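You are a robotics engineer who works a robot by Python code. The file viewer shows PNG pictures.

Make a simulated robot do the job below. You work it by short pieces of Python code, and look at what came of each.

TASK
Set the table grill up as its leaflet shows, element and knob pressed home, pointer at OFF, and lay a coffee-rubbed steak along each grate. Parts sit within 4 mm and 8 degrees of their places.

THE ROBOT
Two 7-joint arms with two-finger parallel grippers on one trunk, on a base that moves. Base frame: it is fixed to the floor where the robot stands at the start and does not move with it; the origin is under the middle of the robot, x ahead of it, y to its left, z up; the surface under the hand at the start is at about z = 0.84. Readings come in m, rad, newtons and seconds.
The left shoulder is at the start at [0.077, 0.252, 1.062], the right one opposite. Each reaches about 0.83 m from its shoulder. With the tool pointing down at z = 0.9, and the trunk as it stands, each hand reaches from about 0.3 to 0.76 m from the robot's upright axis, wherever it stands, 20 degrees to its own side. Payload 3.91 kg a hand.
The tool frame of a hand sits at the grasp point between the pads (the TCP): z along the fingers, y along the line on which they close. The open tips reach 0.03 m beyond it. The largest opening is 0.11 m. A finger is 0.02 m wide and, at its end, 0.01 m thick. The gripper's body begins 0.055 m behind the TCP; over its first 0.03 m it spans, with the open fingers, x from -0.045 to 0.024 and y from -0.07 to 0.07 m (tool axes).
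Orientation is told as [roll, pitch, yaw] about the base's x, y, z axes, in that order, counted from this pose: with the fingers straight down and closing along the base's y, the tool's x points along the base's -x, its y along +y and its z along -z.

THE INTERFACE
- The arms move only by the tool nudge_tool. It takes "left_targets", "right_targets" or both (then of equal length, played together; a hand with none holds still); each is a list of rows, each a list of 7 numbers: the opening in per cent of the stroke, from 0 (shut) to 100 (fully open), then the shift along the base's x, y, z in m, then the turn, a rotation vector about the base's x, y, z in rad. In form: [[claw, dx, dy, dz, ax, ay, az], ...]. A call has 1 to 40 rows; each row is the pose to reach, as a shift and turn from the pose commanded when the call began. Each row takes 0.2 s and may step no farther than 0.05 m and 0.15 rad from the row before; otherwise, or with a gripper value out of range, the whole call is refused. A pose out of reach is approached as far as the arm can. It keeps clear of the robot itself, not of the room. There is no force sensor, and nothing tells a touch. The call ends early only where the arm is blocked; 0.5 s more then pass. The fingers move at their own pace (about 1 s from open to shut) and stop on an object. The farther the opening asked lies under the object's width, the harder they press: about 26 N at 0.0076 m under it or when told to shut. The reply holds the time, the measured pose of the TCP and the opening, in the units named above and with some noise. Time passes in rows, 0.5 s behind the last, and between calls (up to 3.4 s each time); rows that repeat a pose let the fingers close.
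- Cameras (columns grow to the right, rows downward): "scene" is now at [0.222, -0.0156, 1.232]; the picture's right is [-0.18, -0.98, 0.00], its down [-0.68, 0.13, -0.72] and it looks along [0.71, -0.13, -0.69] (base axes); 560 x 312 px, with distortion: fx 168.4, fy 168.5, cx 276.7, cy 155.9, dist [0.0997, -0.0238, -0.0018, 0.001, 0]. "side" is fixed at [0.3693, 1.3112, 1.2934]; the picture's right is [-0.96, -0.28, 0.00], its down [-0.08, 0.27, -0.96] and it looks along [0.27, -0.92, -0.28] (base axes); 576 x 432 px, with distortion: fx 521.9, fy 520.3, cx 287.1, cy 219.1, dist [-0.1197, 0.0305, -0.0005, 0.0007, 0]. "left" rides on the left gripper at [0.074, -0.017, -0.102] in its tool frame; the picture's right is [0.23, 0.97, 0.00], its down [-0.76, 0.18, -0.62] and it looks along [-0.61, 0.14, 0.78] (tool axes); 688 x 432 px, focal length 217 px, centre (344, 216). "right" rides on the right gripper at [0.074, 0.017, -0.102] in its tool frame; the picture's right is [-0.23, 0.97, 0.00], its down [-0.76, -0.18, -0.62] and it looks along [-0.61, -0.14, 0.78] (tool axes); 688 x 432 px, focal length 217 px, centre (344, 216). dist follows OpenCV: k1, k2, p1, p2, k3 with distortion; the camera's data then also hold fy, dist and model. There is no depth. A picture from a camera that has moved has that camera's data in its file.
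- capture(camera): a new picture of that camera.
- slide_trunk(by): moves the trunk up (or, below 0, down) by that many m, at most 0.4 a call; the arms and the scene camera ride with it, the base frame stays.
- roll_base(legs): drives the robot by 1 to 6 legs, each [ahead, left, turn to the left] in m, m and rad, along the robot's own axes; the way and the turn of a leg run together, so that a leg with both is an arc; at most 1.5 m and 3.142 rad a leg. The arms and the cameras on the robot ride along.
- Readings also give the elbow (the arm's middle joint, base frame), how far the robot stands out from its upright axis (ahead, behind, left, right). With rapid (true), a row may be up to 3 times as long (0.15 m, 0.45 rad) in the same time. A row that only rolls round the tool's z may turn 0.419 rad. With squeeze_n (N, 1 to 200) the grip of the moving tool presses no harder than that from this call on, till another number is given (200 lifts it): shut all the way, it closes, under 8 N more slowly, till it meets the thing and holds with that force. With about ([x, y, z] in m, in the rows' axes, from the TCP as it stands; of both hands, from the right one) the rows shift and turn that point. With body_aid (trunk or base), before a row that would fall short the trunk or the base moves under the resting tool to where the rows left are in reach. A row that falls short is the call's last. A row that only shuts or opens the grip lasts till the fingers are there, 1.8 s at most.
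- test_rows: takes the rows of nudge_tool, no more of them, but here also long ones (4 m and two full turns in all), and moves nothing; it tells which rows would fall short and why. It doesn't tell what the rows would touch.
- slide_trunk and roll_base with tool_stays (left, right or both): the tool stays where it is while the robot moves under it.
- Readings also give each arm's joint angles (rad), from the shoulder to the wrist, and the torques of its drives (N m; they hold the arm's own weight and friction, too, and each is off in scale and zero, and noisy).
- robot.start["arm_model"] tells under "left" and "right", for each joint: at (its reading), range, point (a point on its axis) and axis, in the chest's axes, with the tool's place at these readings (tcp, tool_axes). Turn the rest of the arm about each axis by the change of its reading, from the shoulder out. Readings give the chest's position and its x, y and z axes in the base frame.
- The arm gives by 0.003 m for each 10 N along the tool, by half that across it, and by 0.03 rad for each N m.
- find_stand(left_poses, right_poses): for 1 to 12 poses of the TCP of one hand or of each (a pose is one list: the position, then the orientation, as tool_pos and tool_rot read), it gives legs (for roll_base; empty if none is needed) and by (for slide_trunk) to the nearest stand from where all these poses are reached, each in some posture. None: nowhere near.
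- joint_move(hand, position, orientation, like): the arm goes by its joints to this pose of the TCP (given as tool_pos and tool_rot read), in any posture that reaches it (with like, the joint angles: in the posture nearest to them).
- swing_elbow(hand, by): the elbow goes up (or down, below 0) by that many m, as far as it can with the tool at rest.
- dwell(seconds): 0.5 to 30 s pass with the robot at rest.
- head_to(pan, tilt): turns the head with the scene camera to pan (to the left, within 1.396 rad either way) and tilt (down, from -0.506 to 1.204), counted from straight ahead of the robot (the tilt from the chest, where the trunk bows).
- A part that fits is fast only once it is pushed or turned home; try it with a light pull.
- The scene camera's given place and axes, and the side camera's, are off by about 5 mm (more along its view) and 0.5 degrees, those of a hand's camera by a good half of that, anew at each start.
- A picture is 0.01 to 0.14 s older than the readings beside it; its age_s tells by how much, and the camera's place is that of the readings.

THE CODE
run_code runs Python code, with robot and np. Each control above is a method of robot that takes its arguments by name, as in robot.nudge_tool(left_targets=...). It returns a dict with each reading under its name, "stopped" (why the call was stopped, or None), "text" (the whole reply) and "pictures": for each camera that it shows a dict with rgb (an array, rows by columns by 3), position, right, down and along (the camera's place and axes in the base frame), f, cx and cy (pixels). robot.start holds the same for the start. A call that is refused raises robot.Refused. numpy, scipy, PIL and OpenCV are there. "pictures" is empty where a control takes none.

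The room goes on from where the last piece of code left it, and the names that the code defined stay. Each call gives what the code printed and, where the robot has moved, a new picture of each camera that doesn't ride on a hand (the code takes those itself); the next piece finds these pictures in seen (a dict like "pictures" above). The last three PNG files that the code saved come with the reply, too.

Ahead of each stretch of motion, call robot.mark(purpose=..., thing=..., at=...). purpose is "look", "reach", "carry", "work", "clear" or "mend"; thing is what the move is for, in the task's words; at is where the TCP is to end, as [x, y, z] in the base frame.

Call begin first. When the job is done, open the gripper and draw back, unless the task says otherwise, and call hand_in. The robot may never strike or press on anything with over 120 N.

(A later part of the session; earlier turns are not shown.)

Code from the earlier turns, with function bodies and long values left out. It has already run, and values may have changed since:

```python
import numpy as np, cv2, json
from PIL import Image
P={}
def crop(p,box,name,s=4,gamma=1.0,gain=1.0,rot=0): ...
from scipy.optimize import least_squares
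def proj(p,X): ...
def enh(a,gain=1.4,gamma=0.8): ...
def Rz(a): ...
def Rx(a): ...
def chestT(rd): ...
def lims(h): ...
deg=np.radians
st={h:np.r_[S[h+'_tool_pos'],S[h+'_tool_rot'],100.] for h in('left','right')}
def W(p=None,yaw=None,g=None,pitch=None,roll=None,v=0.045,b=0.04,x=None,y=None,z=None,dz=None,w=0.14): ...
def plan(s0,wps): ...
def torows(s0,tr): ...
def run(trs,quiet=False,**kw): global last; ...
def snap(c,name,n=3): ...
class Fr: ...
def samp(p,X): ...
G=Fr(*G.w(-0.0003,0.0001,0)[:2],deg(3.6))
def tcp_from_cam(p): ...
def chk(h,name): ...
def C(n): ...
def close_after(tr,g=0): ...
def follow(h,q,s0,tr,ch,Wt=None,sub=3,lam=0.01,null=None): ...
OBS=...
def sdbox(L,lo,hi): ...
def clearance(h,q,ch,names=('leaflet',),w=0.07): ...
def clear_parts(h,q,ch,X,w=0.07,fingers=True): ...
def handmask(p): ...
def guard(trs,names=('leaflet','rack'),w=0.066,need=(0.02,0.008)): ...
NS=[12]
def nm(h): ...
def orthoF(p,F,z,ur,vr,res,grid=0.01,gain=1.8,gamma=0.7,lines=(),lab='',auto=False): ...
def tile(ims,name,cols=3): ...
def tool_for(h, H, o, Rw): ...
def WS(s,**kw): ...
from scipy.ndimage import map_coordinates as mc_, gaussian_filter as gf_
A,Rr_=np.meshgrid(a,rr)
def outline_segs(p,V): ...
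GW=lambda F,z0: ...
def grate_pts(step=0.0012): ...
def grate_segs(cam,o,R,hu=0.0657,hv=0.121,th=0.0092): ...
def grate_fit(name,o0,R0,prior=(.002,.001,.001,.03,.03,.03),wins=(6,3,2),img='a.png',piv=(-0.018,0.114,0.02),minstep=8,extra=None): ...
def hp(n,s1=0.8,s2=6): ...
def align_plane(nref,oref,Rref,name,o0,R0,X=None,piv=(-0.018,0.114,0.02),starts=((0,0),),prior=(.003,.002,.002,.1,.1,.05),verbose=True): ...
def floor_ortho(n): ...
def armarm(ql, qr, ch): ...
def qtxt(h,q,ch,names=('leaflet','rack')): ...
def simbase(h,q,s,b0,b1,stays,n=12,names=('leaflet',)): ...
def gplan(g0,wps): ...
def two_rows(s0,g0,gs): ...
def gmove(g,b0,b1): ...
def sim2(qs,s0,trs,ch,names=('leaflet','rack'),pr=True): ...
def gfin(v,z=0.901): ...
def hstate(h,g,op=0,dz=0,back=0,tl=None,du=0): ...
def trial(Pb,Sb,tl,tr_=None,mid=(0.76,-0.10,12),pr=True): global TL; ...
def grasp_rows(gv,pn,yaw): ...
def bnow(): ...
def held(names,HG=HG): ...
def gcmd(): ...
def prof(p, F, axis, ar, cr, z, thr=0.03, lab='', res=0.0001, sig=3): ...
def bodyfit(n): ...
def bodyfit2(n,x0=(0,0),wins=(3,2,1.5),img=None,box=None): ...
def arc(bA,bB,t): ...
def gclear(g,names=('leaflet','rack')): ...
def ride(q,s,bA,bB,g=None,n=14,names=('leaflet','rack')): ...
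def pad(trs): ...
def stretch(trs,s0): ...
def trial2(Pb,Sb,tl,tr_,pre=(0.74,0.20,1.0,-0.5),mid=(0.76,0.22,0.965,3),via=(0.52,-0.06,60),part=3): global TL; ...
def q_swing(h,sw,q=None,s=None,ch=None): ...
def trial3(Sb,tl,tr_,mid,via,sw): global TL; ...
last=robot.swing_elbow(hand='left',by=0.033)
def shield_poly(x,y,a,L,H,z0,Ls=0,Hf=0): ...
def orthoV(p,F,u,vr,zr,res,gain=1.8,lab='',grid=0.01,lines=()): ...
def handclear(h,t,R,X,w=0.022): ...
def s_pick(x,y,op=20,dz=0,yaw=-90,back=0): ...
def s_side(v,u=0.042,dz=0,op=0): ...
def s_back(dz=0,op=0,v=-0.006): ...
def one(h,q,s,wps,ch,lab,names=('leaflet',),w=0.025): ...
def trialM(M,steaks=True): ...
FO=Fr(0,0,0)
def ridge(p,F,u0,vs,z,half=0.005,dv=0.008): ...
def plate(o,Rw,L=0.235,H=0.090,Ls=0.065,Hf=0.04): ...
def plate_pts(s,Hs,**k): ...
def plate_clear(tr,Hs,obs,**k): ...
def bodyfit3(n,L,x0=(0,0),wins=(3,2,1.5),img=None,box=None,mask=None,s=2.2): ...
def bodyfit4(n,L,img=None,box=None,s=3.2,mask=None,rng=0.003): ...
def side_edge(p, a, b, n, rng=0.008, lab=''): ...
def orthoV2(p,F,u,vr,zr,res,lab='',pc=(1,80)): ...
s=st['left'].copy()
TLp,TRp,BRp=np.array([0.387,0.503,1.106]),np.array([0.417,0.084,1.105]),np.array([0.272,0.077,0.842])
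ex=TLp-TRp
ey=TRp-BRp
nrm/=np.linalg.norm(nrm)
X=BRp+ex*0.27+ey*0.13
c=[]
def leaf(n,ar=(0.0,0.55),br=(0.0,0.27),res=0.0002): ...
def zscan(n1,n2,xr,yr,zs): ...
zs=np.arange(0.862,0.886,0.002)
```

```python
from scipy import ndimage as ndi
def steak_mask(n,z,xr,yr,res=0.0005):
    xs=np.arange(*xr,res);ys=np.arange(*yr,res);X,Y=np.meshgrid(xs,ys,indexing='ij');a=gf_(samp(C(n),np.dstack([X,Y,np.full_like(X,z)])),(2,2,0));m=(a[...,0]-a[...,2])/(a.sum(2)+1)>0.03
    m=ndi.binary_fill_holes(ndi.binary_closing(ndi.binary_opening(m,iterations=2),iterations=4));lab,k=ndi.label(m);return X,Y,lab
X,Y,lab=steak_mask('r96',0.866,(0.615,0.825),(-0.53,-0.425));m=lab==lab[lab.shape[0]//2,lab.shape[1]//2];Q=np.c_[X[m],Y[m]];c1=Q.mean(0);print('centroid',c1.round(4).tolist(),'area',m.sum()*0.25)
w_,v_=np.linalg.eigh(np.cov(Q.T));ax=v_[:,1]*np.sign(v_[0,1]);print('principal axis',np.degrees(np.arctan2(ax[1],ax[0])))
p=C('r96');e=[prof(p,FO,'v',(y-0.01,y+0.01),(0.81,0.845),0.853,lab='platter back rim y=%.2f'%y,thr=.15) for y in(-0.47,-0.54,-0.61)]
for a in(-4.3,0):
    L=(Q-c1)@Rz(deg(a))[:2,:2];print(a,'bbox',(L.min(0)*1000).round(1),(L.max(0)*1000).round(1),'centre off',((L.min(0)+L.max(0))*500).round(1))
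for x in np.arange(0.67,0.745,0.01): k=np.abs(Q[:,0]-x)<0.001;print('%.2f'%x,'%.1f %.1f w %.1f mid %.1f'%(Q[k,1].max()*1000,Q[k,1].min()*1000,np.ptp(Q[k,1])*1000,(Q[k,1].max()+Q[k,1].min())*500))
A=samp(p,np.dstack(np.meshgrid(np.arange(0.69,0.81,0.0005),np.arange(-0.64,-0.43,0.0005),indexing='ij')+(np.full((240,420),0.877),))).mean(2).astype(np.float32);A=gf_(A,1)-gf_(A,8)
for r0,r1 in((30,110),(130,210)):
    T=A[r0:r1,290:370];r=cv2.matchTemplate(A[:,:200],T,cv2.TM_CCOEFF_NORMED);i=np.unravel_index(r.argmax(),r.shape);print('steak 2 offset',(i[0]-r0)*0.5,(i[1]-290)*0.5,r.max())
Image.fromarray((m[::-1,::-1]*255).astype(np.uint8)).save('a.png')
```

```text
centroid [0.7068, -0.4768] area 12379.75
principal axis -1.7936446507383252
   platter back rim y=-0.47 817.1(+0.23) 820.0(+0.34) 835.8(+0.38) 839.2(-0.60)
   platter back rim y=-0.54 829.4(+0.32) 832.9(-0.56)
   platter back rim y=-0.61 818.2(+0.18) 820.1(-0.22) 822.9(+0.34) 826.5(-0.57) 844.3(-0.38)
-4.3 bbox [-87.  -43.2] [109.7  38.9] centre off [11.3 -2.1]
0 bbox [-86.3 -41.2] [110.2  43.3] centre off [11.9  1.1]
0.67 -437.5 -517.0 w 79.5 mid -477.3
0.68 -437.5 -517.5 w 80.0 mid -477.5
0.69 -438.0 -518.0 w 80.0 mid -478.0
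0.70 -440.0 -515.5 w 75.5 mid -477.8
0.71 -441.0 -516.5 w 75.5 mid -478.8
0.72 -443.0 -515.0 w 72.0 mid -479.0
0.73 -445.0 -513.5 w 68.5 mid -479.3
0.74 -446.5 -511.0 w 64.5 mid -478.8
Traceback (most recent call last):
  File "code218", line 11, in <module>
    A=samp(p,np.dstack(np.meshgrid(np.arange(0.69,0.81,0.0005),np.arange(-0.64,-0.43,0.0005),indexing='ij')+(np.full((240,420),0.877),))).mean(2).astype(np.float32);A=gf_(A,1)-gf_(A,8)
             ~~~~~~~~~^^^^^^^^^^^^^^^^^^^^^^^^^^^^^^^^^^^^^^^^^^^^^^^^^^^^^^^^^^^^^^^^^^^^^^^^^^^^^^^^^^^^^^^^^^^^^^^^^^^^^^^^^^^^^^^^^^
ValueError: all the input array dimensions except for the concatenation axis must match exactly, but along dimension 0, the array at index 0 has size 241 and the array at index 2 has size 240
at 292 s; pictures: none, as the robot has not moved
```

```python
xs=np.arange(240)*0.0005+0.69;ys=np.arange(420)*0.0005-0.64;X,Y=np.meshgrid(xs,ys,indexing='ij');A=samp(p,np.dstack([X,Y,np.full_like(X,0.877)])).mean(2).astype(np.float32);A=gf_(A,1)-gf_(A,8)
for r0,r1 in((40,110),(130,200)):
    T=A[r0:r1,295:360];r=cv2.matchTemplate(A[:,:200],T,cv2.TM_CCOEFF_NORMED);i=np.unravel_index(r.argmax(),r.shape);print('steak 2 offset',(i[0]-r0)*0.5,(i[1]-295)*0.5,r.max())
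ch=chestT(last);s0=st['left'].copy();s0[6]=20;s0[2]+=0.0015
tL=np.vstack([s0,plan(s0,[W(dz=0.065,v=0.03,b=0.02),W([0.62,0.19,1.06],g=20)])]);ql,_=follow('left',last['left_joint angles'],st['left'],tL,ch);print(qtxt('left',ql[-1],ch,('leaflet',)))
def s_steak(x,y,z,op,yaw=-181.2): return np.r_[x,y,z,0,0,deg(yaw),op]
def s_lay(v,z,op=0): return np.r_[G.w(-0.005,v+0.0005,z),0,0,deg(-173.7),op]
q=last['right_joint angles'];s=st['right'];allr=[]
for (x,y),v in(((0.710,-0.4786),0.067),((0.7005,-0.586),-0.067)):
    for lab,wps in(('pick',[WS(s_steak(x,y,0.95,86),g=86),W(z=0.88)]),('lay',[W(z=1.0),W([0.60,-0.33,1.055]),WS(s_lay(v,1.055)),W(z=0.945)]),('up',[W(z=1.04)])):
        tr=plan(s,wps);Q_,err=follow('right',q,s,tr,ch,sub=2);lo,hi=lims('right');m=np.minimum(Q_-lo,hi-Q_);cl=min(clearance('right',a,ch,('leaflet','sides'),0.095) for a in Q_);print(lab,'j%d %.2f'%(m.min(0).argmin()+1,m.min()),'err %.1f'%(err.max()*1000),'clear %.0f %s/%s'%(cl[0]*1000,cl[1],cl[2]),'arms',min(armarm(ql[-1],a,ch) for a in Q_));q=Q_[-1];s=tr[-1];allr.append(tr)
tr=np.vstack(allr[:2]);ix=np.unique(np.linspace(0,len(tr)-1,30).round().astype(int));tl=np.array(list(tL[[0,2,4,-1]])+[tL[-1]]*(len(ix)-4))
print(robot.test_rows(left_targets=torows(st['left'],tl),right_targets=torows(st['right'],tr[ix]))['text'])
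```

```text
steak 2 offset -10.0 -109.5 0.8020589
steak 2 offset -10.0 -108.5 0.8544933
l q [ 1.98  0.65 -2.06  1.62  1.48 -1.63 -0.66] sw 22 j6 0.38 clear 139 leaflet/fore
pick j6 0.61 err 0.0 clear 238 sides/hand arms (np.float64(0.4791647032826591), 'wrist/hand')
lay j2 0.28 err 0.0 clear 14 sides/hand arms (np.float64(0.13835125678359783), 'hand/cam')
up j2 0.28 err 0.0 clear 32 sides/hand arms (np.float64(0.1363323467053034), 'hand/cam')
pick j2 0.35 err 0.0 clear 59 leaflet/hand arms (np.float64(0.14766113380343604), 'fore/wrist')
lay j4 0.30 err 0.0 clear 14 sides/hand arms (np.float64(0.2331320696614454), 'wrist/hand')
up j4 0.30 err 0.0 clear 32 sides/hand arms (np.float64(0.23332096482324227), 'fore/hand')
every row is in reach
at 292 s; pictures: scene, side
```

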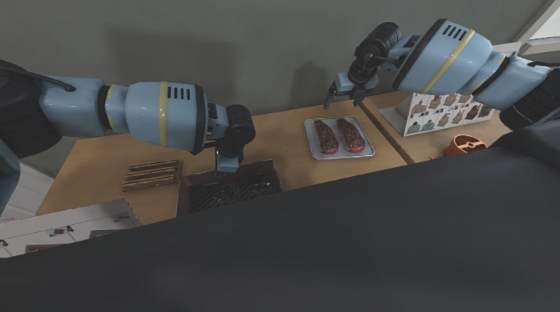

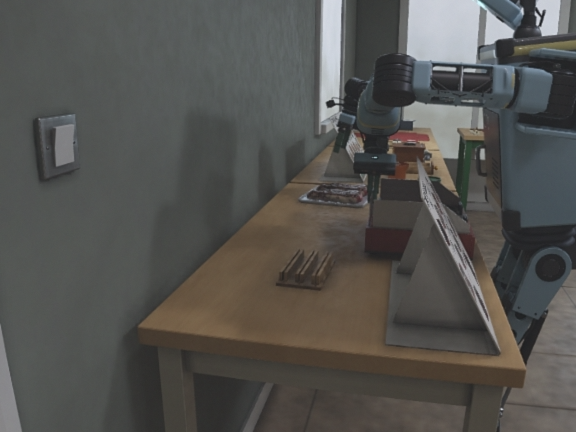

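```python
tR=plan(st['right'],[WS(s_steak(0.710,-0.4786,0.935,86),g=86,v=0.03)]);tR=np.vstack([[st['right']]*(len(tL)-len(tR)),tR]);trs={'left':tL,'right':tR};guard(trs,names=('leaflet',),w=0.022,need=(0.02,))
robot.mark(purpose='reach',thing='steak',at=[0.710,-0.4786,0.88]);run(trs)
pr=chk('right',nm('right'));pl=chk('left',nm('left'));print(NS);snap('scene','s13',6)
Image.fromarray(enh(pr['rgb'],1.3,0.9)).resize((1376,864),Image.BICUBIC).save('a.png')
orthoF(pr,FO,0.866,(0.60,0.82),(-0.66,-0.40),0.00025,gain=1.4,grid=0.01).save('b.png');crop(P['s13'],(150,120,330,230),'c.png',7,gain=2,gamma=0.8)
```

```text
plan left 10 rows, end sw 22 j6 0.30 err 0  | leaflet 91 hand at [0.57 0.05 1.05]
  plan right 10 rows, end sw 0 j6 0.61 err 0  | leaflet 511 upper at [ 0.7  -0.49  1.05]
left pos [0.6197, 0.1907, 1.0586] rot [  0.2  27.8 -86.3] w 0.0222 err mm [-0.3  0.7 -1.4] 
   q [ 1.997  0.653 -2.084  1.625  1.484 -1.614 -0.654] elbow [0.403, 0.2888, 1.3228] sw 23 tq [18.68, -0.93, 7.93, -1.03, -0.27, -0.47, 0.06]
right pos [0.7098, -0.4791, 0.9359] rot [ -0.1   0.  178.9] w 0.0946 err mm [-0.2 -0.5  0.9] 
   q [ 1.417  0.792 -1.491  1.255 -1.724  1.384  0.559] elbow [0.4349, -0.6093, 1.1866] sw -1 tq [19.6, 2.67, 6.09, 1.83, 0.09, 0.22, 0.04]
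t 294.6 stopped None base [0.1507, -0.1596, 0.072] chest [0.1397, -0.1604, 1.2592] [0.9881, 0.0701, -0.1367]
{"left joints allow a turn about the tool's z of": [2.269, -3.665], "right joints allow a turn about the tool's z of": [2.443, -3.491]}
r114 tcp by camera [0.7102, -0.4786, 0.9361] [ -0.18  -0.03 179.1 ] minus cmd mm [ 0.2 -0.   1.1]
l115 tcp by camera [0.6186, 0.1902, 1.0613] [  0.25  27.99 -86.16] minus cmd mm [-1.4  0.2  1.3]
[115]
at 295 s; pictures: scene, side, a.png, b.png, c.png
```

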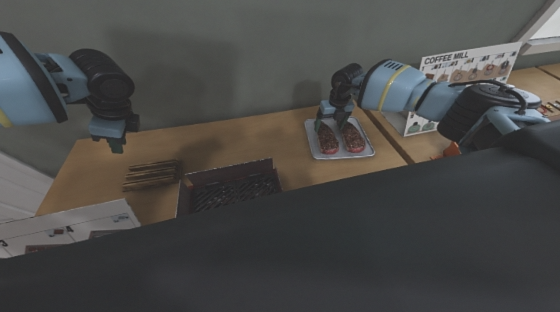

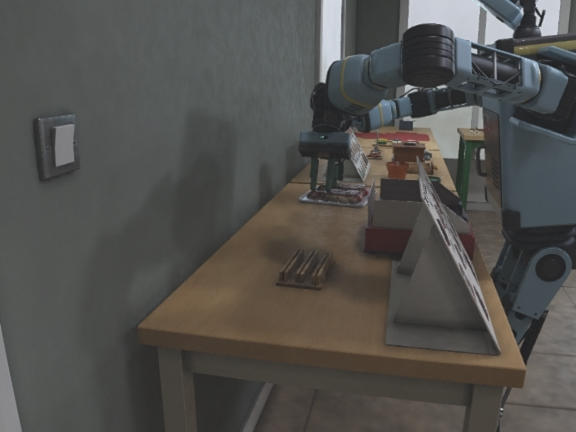

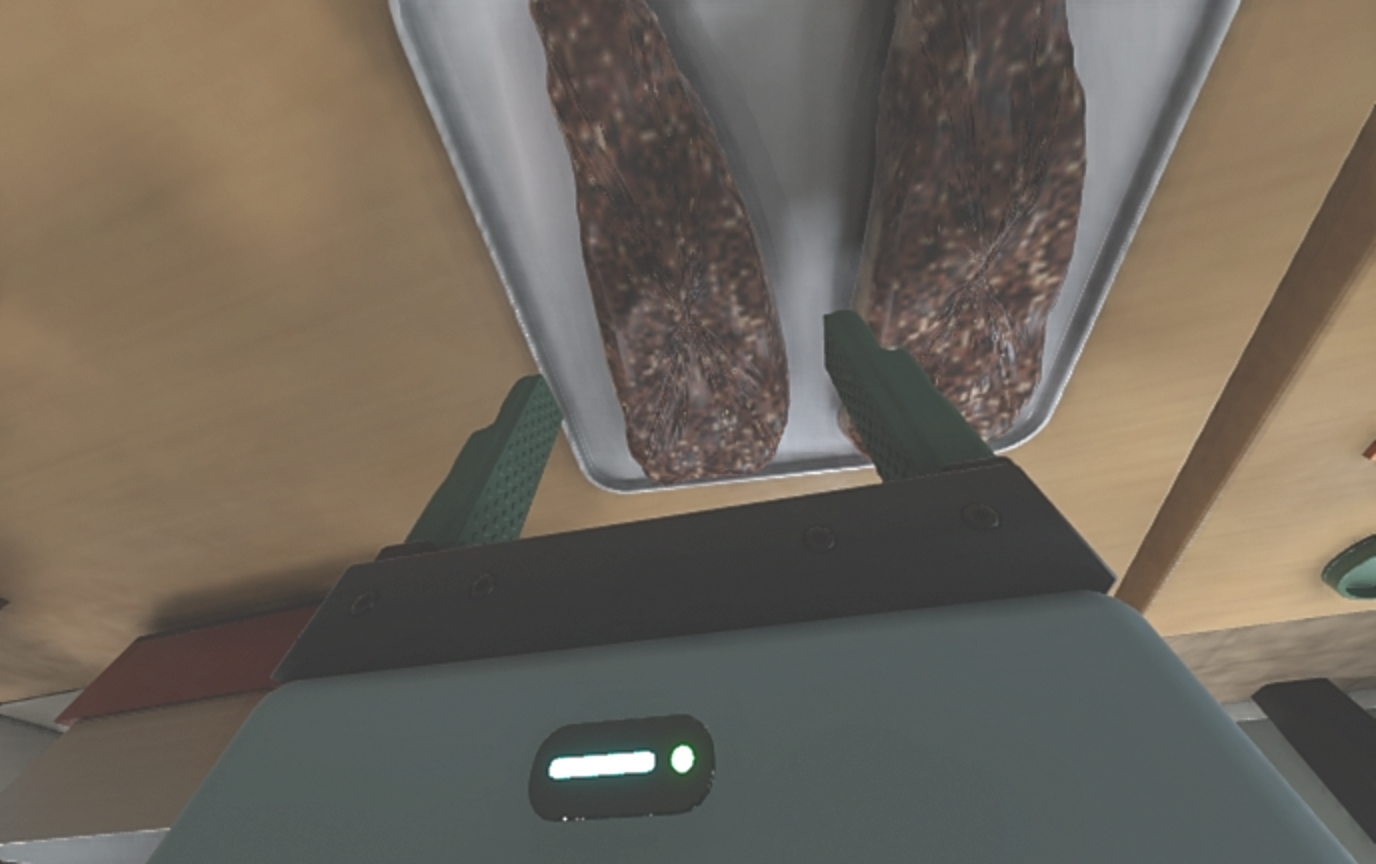

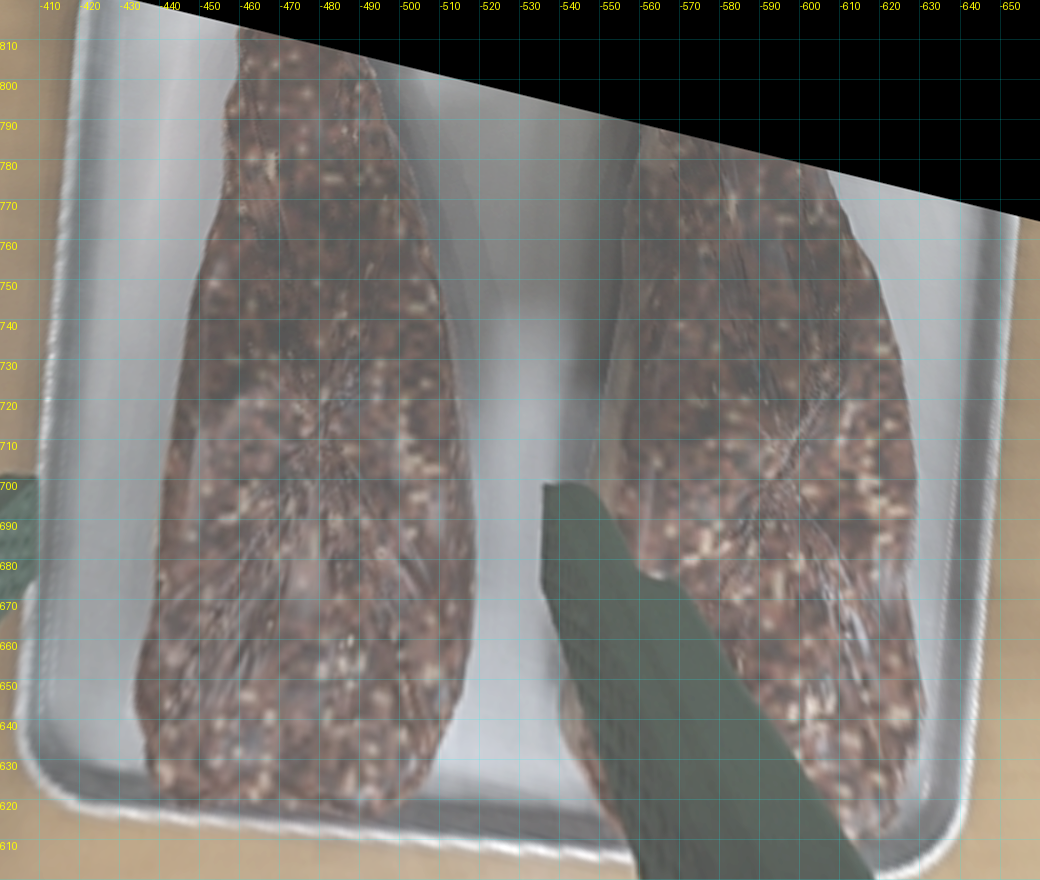

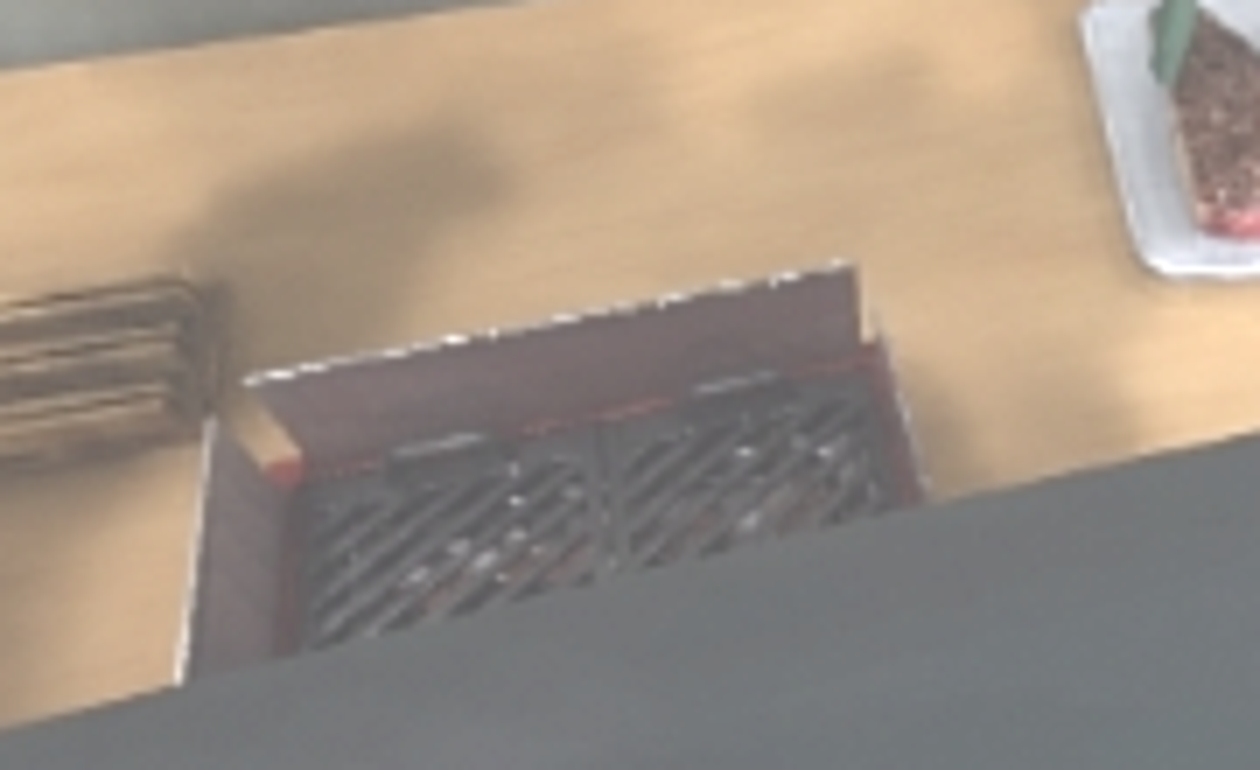

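```python
tr=close_after(plan(st['right'],[W([0.711,-0.4786,0.880],v=0.022)]));run({'right':tr},squeeze_n=20)
pr=chk('right',nm('right'));nA='r%d'%NS[0]
if 0.06<last['right_gripper_width']<0.085:
    robot.mark(purpose='carry',thing='steak',at=[float(v) for v in s_lay(0.067,0.946)[:3]]);run({'right':plan(st['right'],[W(dz=0.04,v=0.02,b=0.015),W([0.69,-0.46,0.985],v=0.035)])})
    pr2=chk('right',nm('right'));snap('side','side29',4)
    tile([Image.fromarray(enh(P[n]['rgb'],1.5,0.85)).crop((180,0,520,260)).resize((680,520),Image.BICUBIC) for n in(nA,'r%d'%NS[0])],'a.png',2);crop(P['side29'],(280,110,400,220),'b.png',7,gain=1.8,gamma=0.8)
```

```text
right pos [0.7118, -0.479, 0.8792] rot [ -0.2   0.  178.9] w 0.0789 err mm [ 0.8 -0.4 -0.8] 
   q [ 1.332  0.735 -1.504  1.147 -1.749  1.285  0.517] elbow [0.4402, -0.5913, 1.1592] sw 1 tq [21.29, 3.95, 6.77, 2.55, -0.04, 0.39, 0.08]
t 297.0 stopped None base [0.1507, -0.1596, 0.072] chest [0.1399, -0.1607, 1.2591] [0.9881, 0.07, -0.1371]
{"right joints allow a turn about the tool's z of": [2.443, -3.491]}
r116 tcp by camera [0.7114, -0.48, 0.88] [ -0.24   0.03 178.98] minus cmd mm [ 0.4 -1.4  0. ]
right pos [0.6886, -0.4597, 0.9867] rot [ -0.1   0.  178.9] w 0.0789 err mm [-1.4  0.3  1.7] 
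   q [ 1.494  0.852 -1.485  1.442 -1.698  1.477  0.677] elbow [0.429, -0.6256, 1.2079] sw -2 tq [21.5, 3.16, 7.79, 1.63, 0.07, 0.4, -0.02]
t 298.5 stopped None base [0.1507, -0.1596, 0.072] chest [0.14, -0.1607, 1.2593] [0.9882, 0.0701, -0.1362]
{"right joints allow a turn about the tool's z of": [2.269, -3.665]}
r117 tcp by camera [0.691, -0.4602, 0.9871] [ -0.06   0.11 179.03] minus cmd mm [ 1.  -0.2  2.1]
at 298 s; pictures: scene, side, a.png, b.png
```

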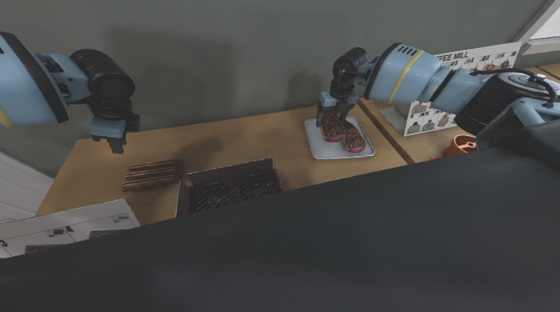

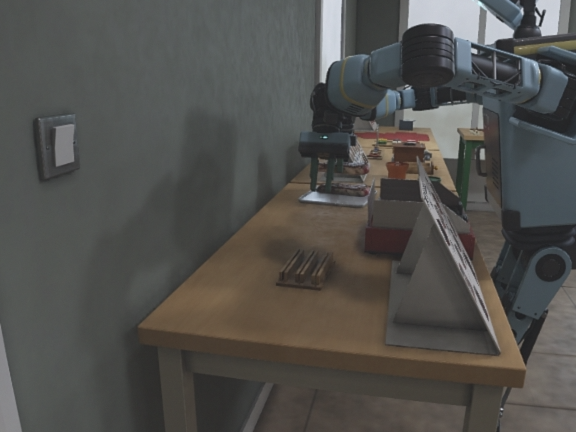

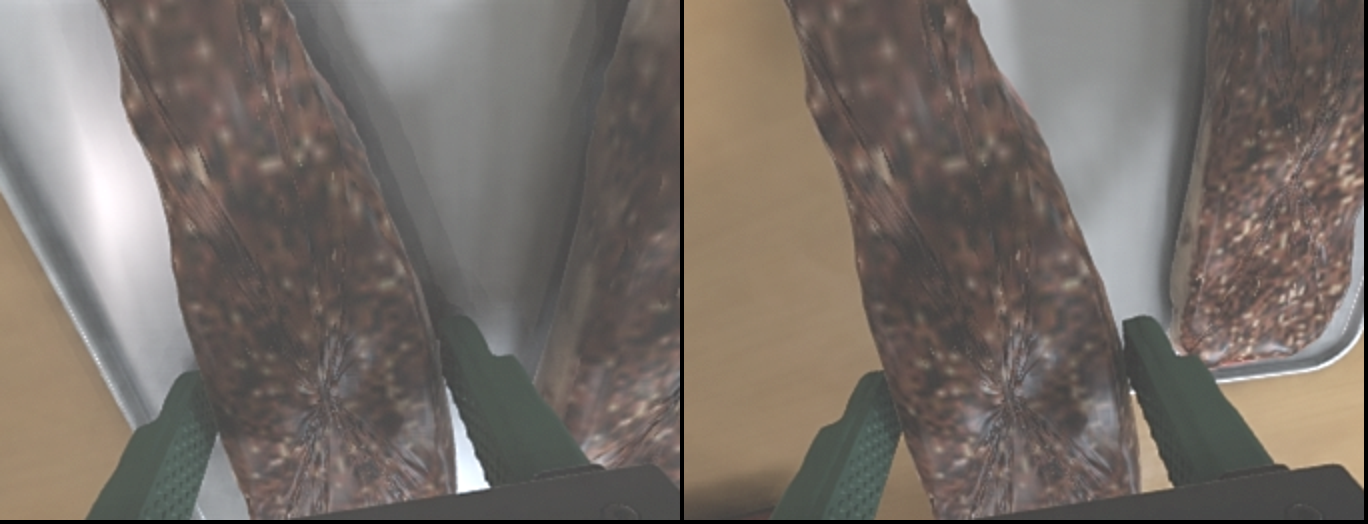

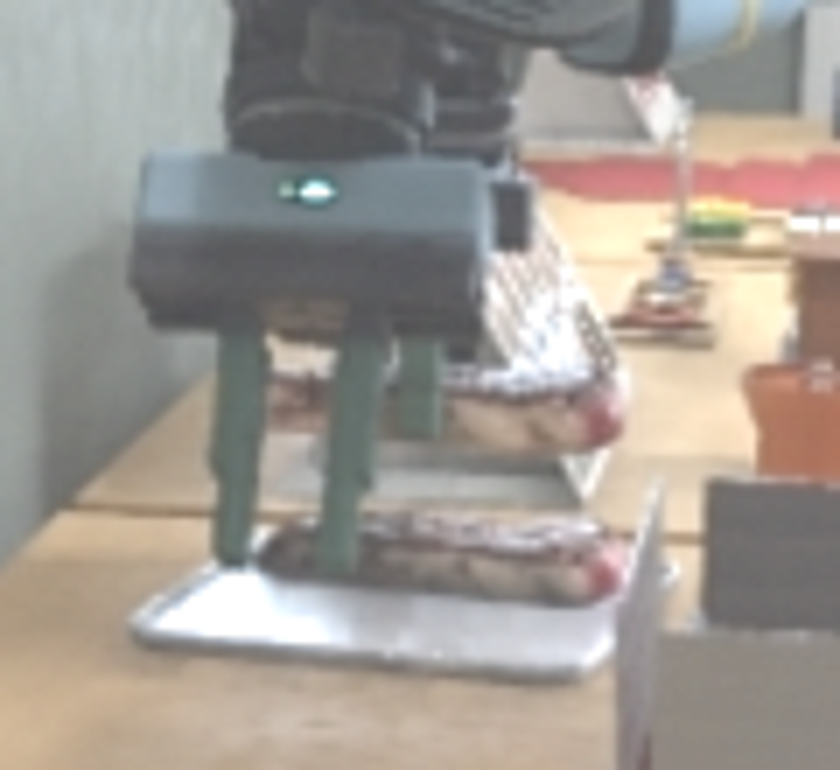

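```python
def reg2(n1,n2,xr,yr,z1,z2=None,init=(0,0,0)):
    X,Y=np.meshgrid(np.arange(*xr,0.0005),np.arange(*yr,0.0005),indexing='ij');c=np.array([X.mean(),Y.mean()]);z2=z1 if z2 is None else z2;hpf=lambda a:gf_(a,1.5)-gf_(a,10)
    A=hpf(np.log(samp(C(n1),np.dstack([X,Y,np.full_like(X,z1)])).mean(2)+5));p2=C(n2)
    def res(x):
        Q=(np.dstack([X,Y])-c)@Rz(x[2])[:2,:2].T+c+x[:2];return (hpf(np.log(samp(p2,np.dstack([Q,np.full_like(X,z2+x[3])])).mean(2)+5))-A).ravel()
    r=min([least_squares(res,np.r_[np.array(init)+[a,b,0],0],x_scale=[.001,.001,.02,.001],diff_step=None,loss='soft_l1',f_scale=0.05) for a,b in((0,0),(.002,0),(-.002,0),(0,.002),(0,-.002))],key=lambda r:r.cost)
    print(n1,n2,'shift',(r.x[:2]*1000).round(1),'deg %.2f'%np.degrees(r.x[2]),'dz %.1f'%(r.x[3]*1000),'cc %.2f'%np.corrcoef(r.fun+A.ravel(),A.ravel())[0,1]);return r.x,c
x,c=reg2('r114','r116',(0.70,0.78),(-0.497,-0.46),0.877)
t,R=tcp_from_cam(P['r116']);cen=c+x[:2]+Rz(x[2])[:2,:2]@(np.array([0.7062,-0.4770])-c);HK=dict(o=R.T@(np.r_[cen,0.845]-t),R=R.T@Rz(deg(-5.2)+x[2]));print(HK['o'])
sP=np.r_[tool_for('right',HK,G.w(-0.0103,0.068,0.9105+0.010),Rz(G.a-deg(1.3))),0];sP[3:5]=0;print(sP,np.degrees(sP[5]),(G.l(sP[:3])*1000).round(1))
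tr=plan(st['right'],[W([0.62,-0.36,1.055],b=0.05),W([sP[0]+0.003,sP[1]-0.012,1.055],yaw=sP[5],b=0.03),W([sP[0],sP[1],1.0],v=0.025,b=0.01),WS(sP,v=0.02)]);guard({'right':tr},names=('leaflet','sides'),w=0.08,need=(0.02,0.008))
sb=lambda s:sdbox((OBS['sides']-s[:3])@Rz(s[5]+np.pi),(-.096,-.043,-.036),(.108,.043,0)).min();print('steak to side shields',[round(sb(s)*1000) for s in tr])
run({'right':tr});pr=chk('right',nm('right'));print(NS)
Image.fromarray(enh(pr['rgb'],1.8,0.8)).resize((1376,864),Image.BICUBIC).save('a.png')
```

```text
r114 r116 shift [ 0.1 -1.3] deg -0.28 dz -0.2 cc 0.82
[-0.005 -0.002  0.035]
[ 0.397 -0.026  0.956  0.     0.    -3.024  0.   ] -173.23845581872317 [ -5.1  66.4 955.5]
  plan right 17 rows, end sw -8 j2 0.29 err 0  | leaflet 38 hand at [ 0.4  -0.03  0.98] | sides 25 hand at [ 0.4  -0.03  0.96]
steak to side shields [180, 143, 110, 79, 48, 33, 33, 33, 42, 71, 95, 59, 33, 27, 26, 31, 31]
right pos [0.3963, -0.0273, 0.956] rot [  -0.3    0.2 -173.3] w 0.0789 err mm [-0.6 -1.5  0.5] 
   q [ 1.438 -0.115 -1.696  1.754 -1.857  1.527  1.845] elbow [0.4846, -0.3213, 1.1677] sw -8 tq [16.05, -2.3, 7.7, 3.61, 0.0, 0.32, 0.02]
t 303.0 stopped None base [0.1507, -0.1596, 0.072] chest [0.1396, -0.1605, 1.2592] [0.9882, 0.07, -0.1363]
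{"right joints allow a turn about the tool's z of": [1.396, -4.887]}
r118 tcp by camera [0.3971, -0.0253, 0.9574] [  -0.24    0.22 -173.22] minus cmd mm [0.2 0.6 1.8]
[118]
at 303 s; pictures: scene, side, a.png
```

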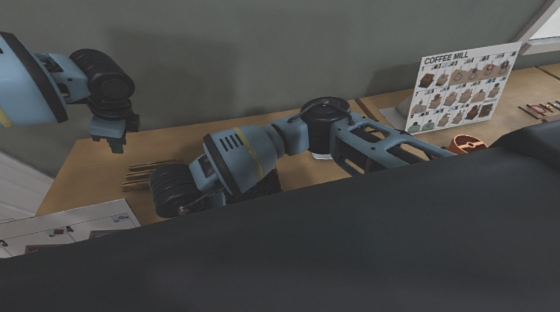

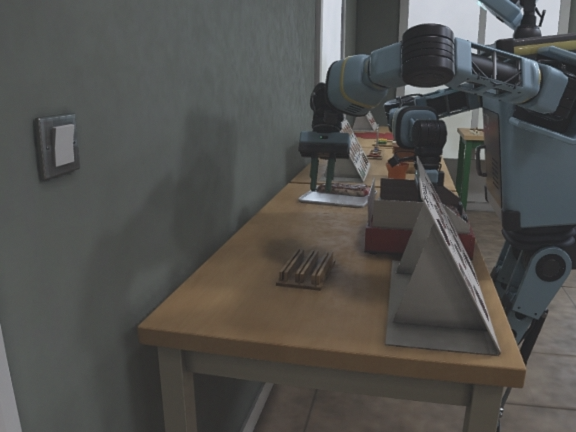

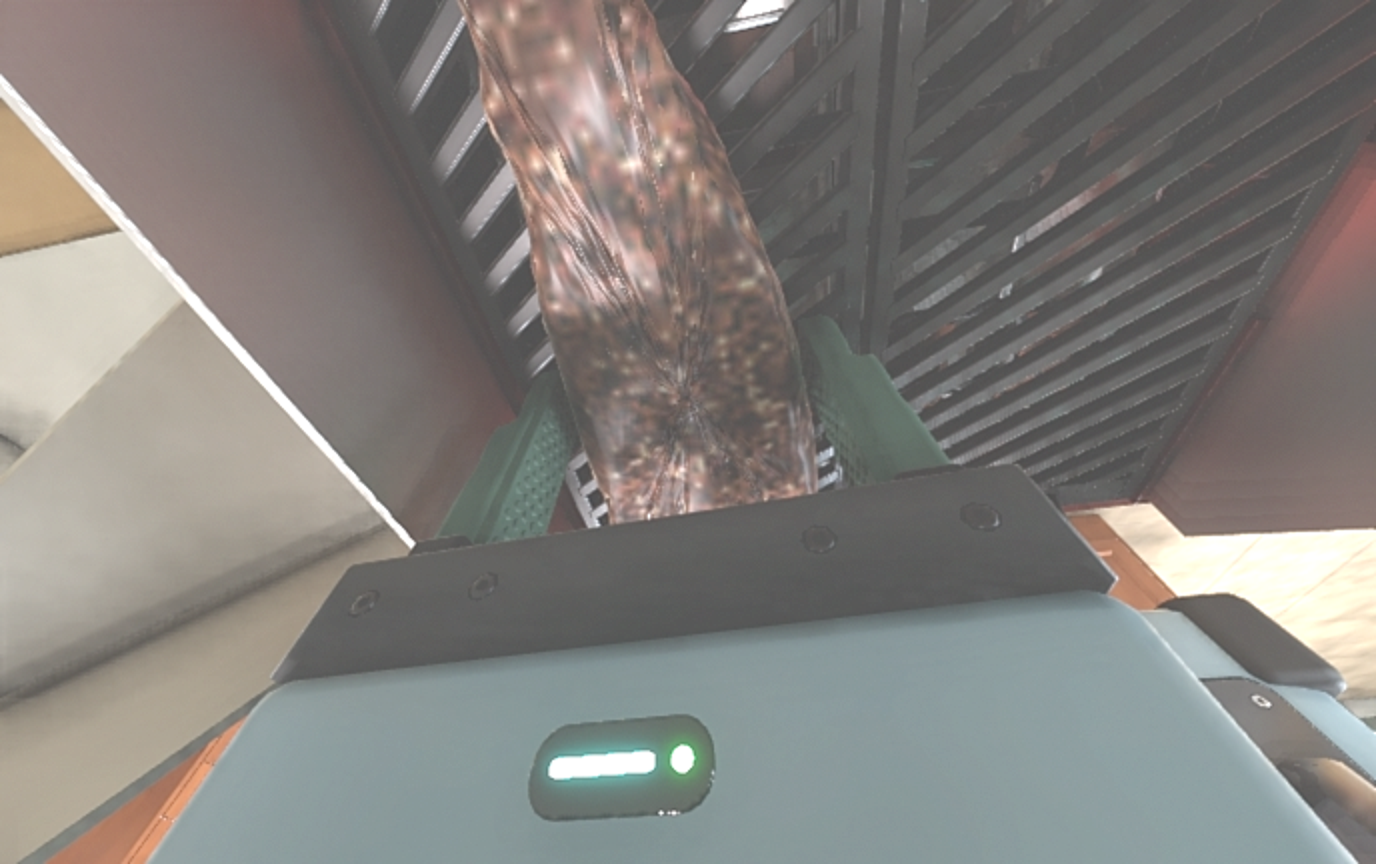

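```python
s=st['right'].copy();s[2]-=0.011;run({'right':plan(st['right'],[WS(s,v=0.006)])});pr=chk('right',nm('right'));print(NS)
p=pr
for ar in((0.03,0.05),(0.06,0.08)): prof(p,G,'u',ar,(-0.014,0.014),0.9115,lab='gap between grates',thr=.05)
tile([Image.fromarray(enh(P[n]['rgb'],1.8,0.8)).crop((180,0,520,260)).resize((680,520),Image.BICUBIC) for n in('r118','r119')],'a.png',2)
```

```text
right pos [0.3962, -0.0268, 0.948] rot [  -0.3    0.2 -173.2] w 0.0789 err mm [-0.7 -1.   3.5] 
   q [ 1.426 -0.115 -1.71   1.742 -1.869  1.515  1.838] elbow [0.4836, -0.3212, 1.1618] sw -8 tq [13.82, -2.01, 4.8, 1.95, 0.02, 0.13, -0.02]
t 303.9 stopped None base [0.1507, -0.1596, 0.072] chest [0.1392, -0.1608, 1.2594] [0.9883, 0.0701, -0.1352]
{"right joints allow a turn about the tool's z of": [1.396, -4.887]}
r119 tcp by camera [0.3993, -0.0254, 0.9482] [  -0.18    0.31 -173.25] minus cmd mm [2.4 0.4 3.6]
[119]
   gap between grates -5.9(+0.05) -1.9(-0.20) 1.6(+0.47) 2.6(-0.26) 8.6(-0.13) 12.3(+0.08) 13.6(-0.10)
   gap between grates -8.2(+0.24) -5.8(+0.06) -2.6(+0.07) -1.7(-0.37) 2.4(+0.40) 8.8(-0.21) 12.8(+0.10) 13.6(-0.11)
at 304 s; pictures: scene, side, a.png
```

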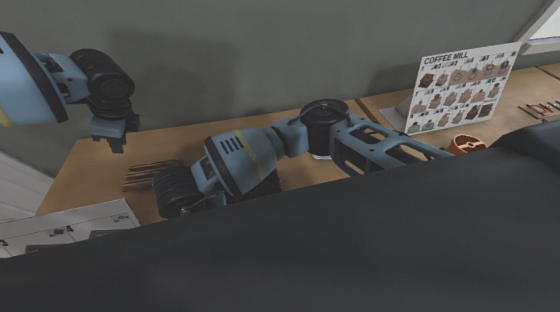

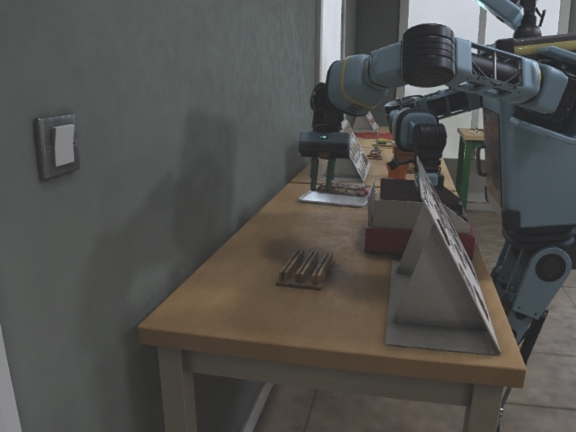

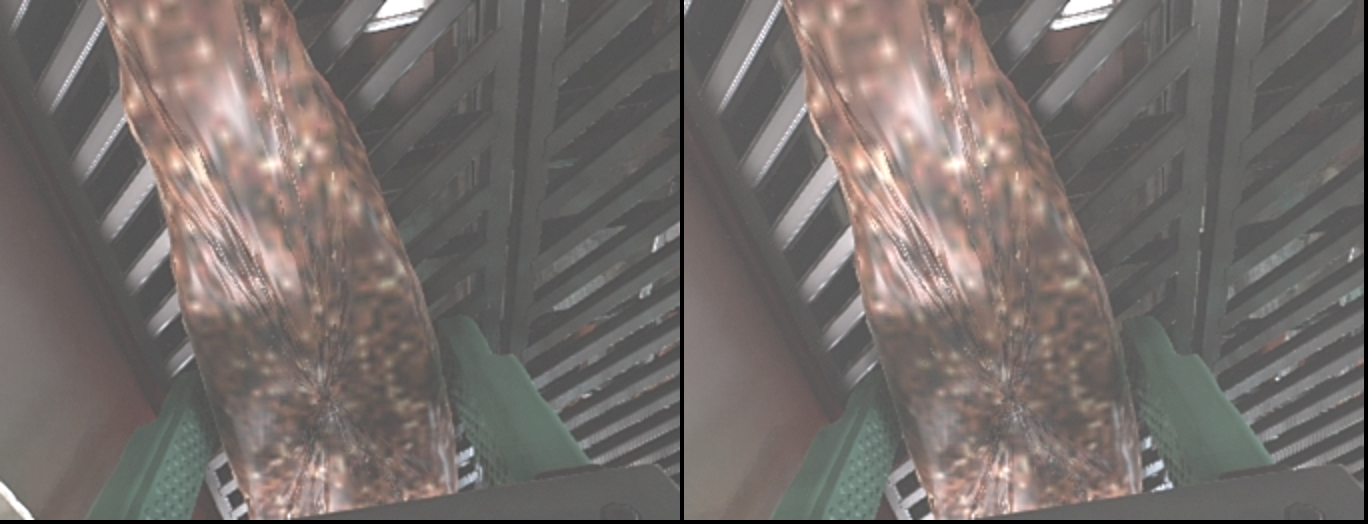

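```python
s0=st['right'].copy();s0[6]=82;s0[2]+=0.002
t1=plan(s0,[W(z=1.045,v=0.035,b=0.02),W([0.60,-0.39,1.045],yaw=deg(-179),g=83,b=0.05),WS(s_steak(0.701,-0.5878,0.96,83),b=0.015),W(z=0.935,v=0.025)]);tr=np.vstack([s0,t1]);guard({'right':tr},names=('leaflet',),w=0.09,need=(0.02,))
q,_=follow('right',last['right_joint angles'],st['right'],tr,chestT(last));print([round(min(clear_parts('right',a,chestT(last),OBS['sides'],0.09).values())*1000) for a in q])
robot.mark(purpose='reach',thing='steak',at=[0.701,-0.5878,0.88]);run({'right':tr});pr=chk('right',nm('right'));print(NS);snap('scene','s14',6)
x,c=reg2('r114','r120',(0.66,0.77),(-0.497,-0.46),0.877,init=(-0.010,-0.109,0))
orthoF(pr,FO,0.866,(0.59,0.81),(-0.68,-0.50),0.00025,gain=1.4,grid=0.01).save('b.png');crop(P['s14'],(150,120,330,230),'c.png',7,gain=2,gamma=0.8)
```

```text
plan right 21 rows, end sw 3 j2 0.28 err 0  | leaflet 38 hand at [ 0.4  -0.03  1.  ]
[13, 13, 13, 21, 53, 82, 48, 29, 37, 41, 29, 44, 82, 121, 161, 200, 235, 270, 307, 309, 308]
right pos [0.7, -0.5883, 0.935] rot [ -0.3   0.3 178.8] w 0.0909 err mm [-1.  -0.5  0. ] 
   q [ 1.408  0.949 -1.489  1.173 -1.667  1.346  0.318] elbow [0.4039, -0.6457, 1.1944] sw 3 tq [18.21, 4.61, 5.54, 1.86, -0.01, 0.2, 0.08]
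t 308.5 stopped None base [0.1507, -0.1596, 0.072] chest [0.1398, -0.1605, 1.2589] [0.988, 0.07, -0.138]
{"right joints allow a turn about the tool's z of": [2.618, -3.316]}
r120 tcp by camera [0.7001, -0.5873, 0.9355] [ -0.3    0.36 178.83] minus cmd mm [-0.9  0.5  0.5]
[120]
r114 r120 shift [  -9.6 -108.5] deg -0.17 dz -1.3 cc 0.92
at 309 s; pictures: scene, side, b.png, c.png
```

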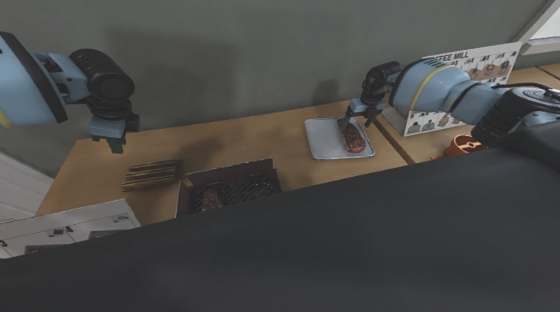

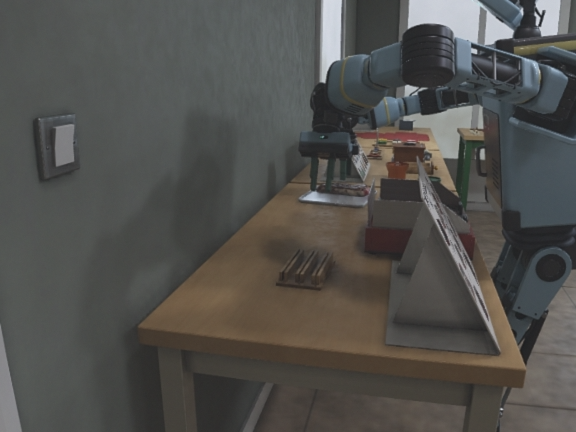

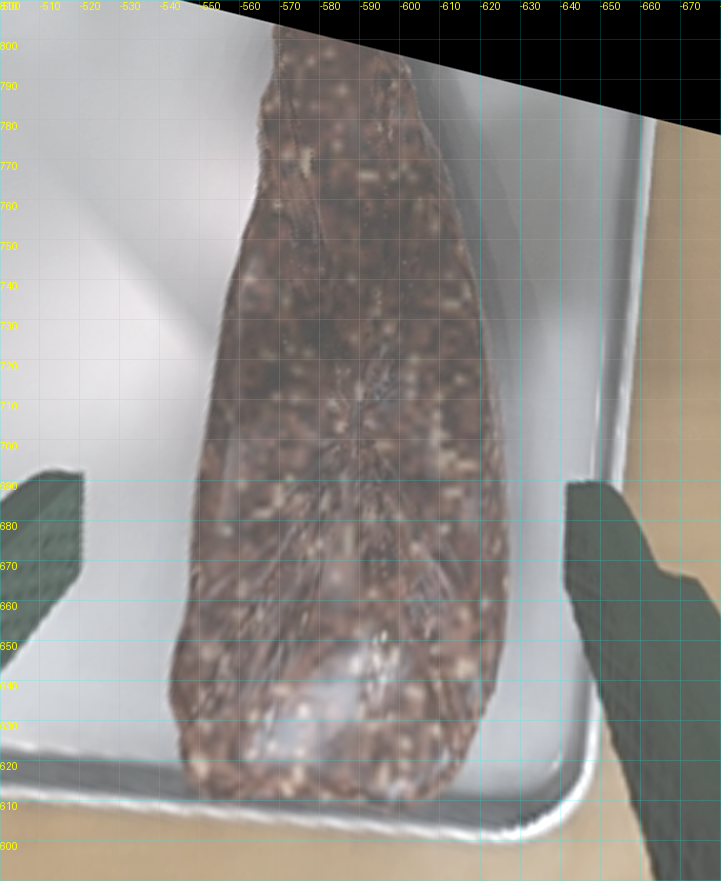

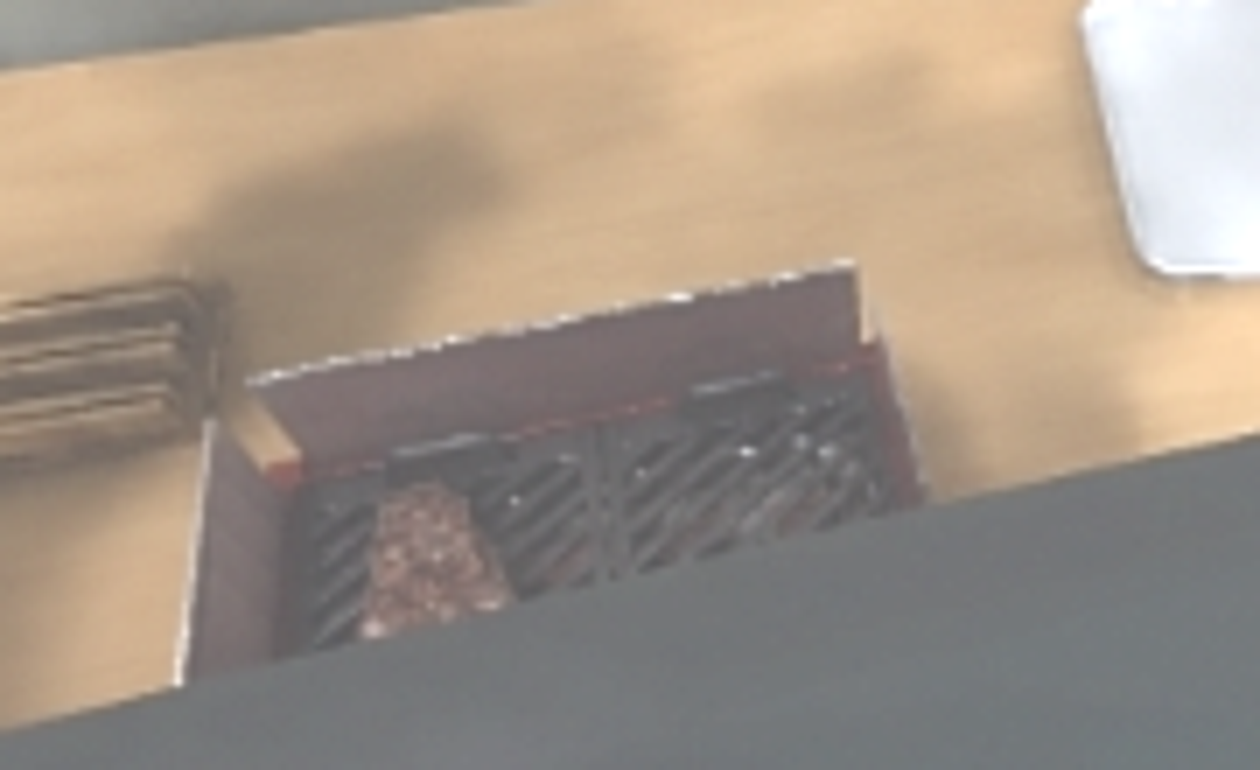

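```python
tr=close_after(plan(st['right'],[W([0.7018,-0.5878,0.880],v=0.022)]));run({'right':tr},squeeze_n=20)
pr=chk('right',nm('right'));nA='r%d'%NS[0]
if 0.06<last['right_gripper_width']<0.085:
    robot.mark(purpose='carry',thing='steak',at=[float(v) for v in s_lay(-0.067,0.948)[:3]]);run({'right':plan(st['right'],[W(dz=0.04,v=0.02,b=0.015),W([0.675,-0.55,0.975],v=0.035)])})
    pr2=chk('right',nm('right'));print(NS)
    tile([Image.fromarray(enh(P[n]['rgb'],1.5,0.85)).crop((180,0,520,260)).resize((680,520),Image.BICUBIC) for n in(nA,'r%d'%NS[0])],'a.png',2)
    x,c=reg2('r114',nA,(0.70,0.78),(-0.497,-0.46),0.877,init=(-0.0096,-0.1085,0))
```

```text
right pos [0.7006, -0.5894, 0.8799] rot [ -0.2   0.3 178.9] w 0.0793 err mm [-1.2 -1.6 -0.1] 
   q [ 1.318  0.885 -1.496  1.061 -1.676  1.244  0.274] elbow [0.41, -0.6354, 1.1693] sw 5 tq [18.41, 5.25, 5.61, 1.35, 0.05, 0.35, 0.0]
t 310.5 stopped None base [0.1507, -0.1596, 0.072] chest [0.1399, -0.1605, 1.2589] [0.9879, 0.07, -0.1381]
{"right joints allow a turn about the tool's z of": [2.618, -3.142]}
r121 tcp by camera [0.7007, -0.5876, 0.8816] [ -0.29   0.4  178.81] minus cmd mm [-1.1  0.2  1.6]
right pos [0.6746, -0.5513, 0.9753] rot [ -0.2   0.2 178.8] w 0.0793 err mm [-0.4 -1.3  0.3] 
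   q [ 1.473  1.018 -1.499  1.422 -1.674  1.424  0.499] elbow [0.3913, -0.6641, 1.2137] sw 1 tq [19.8, 3.53, 7.62, 1.34, 0.22, 0.35, -0.01]
t 312.0 stopped None base [0.1507, -0.1596, 0.072] chest [0.1399, -0.1608, 1.2593] [0.9882, 0.0701, -0.1362]
{"right joints allow a turn about the tool's z of": [2.443, -3.491]}
r122 tcp by camera [0.6739, -0.5503, 0.9757] [ -0.03   0.11 178.87] minus cmd mm [-1.1 -0.3  0.7]
[122]
r114 r121 shift [  -9.7 -108.8] deg -0.37 dz 0.2 cc 0.83
at 312 s; pictures: scene, side, a.png
```

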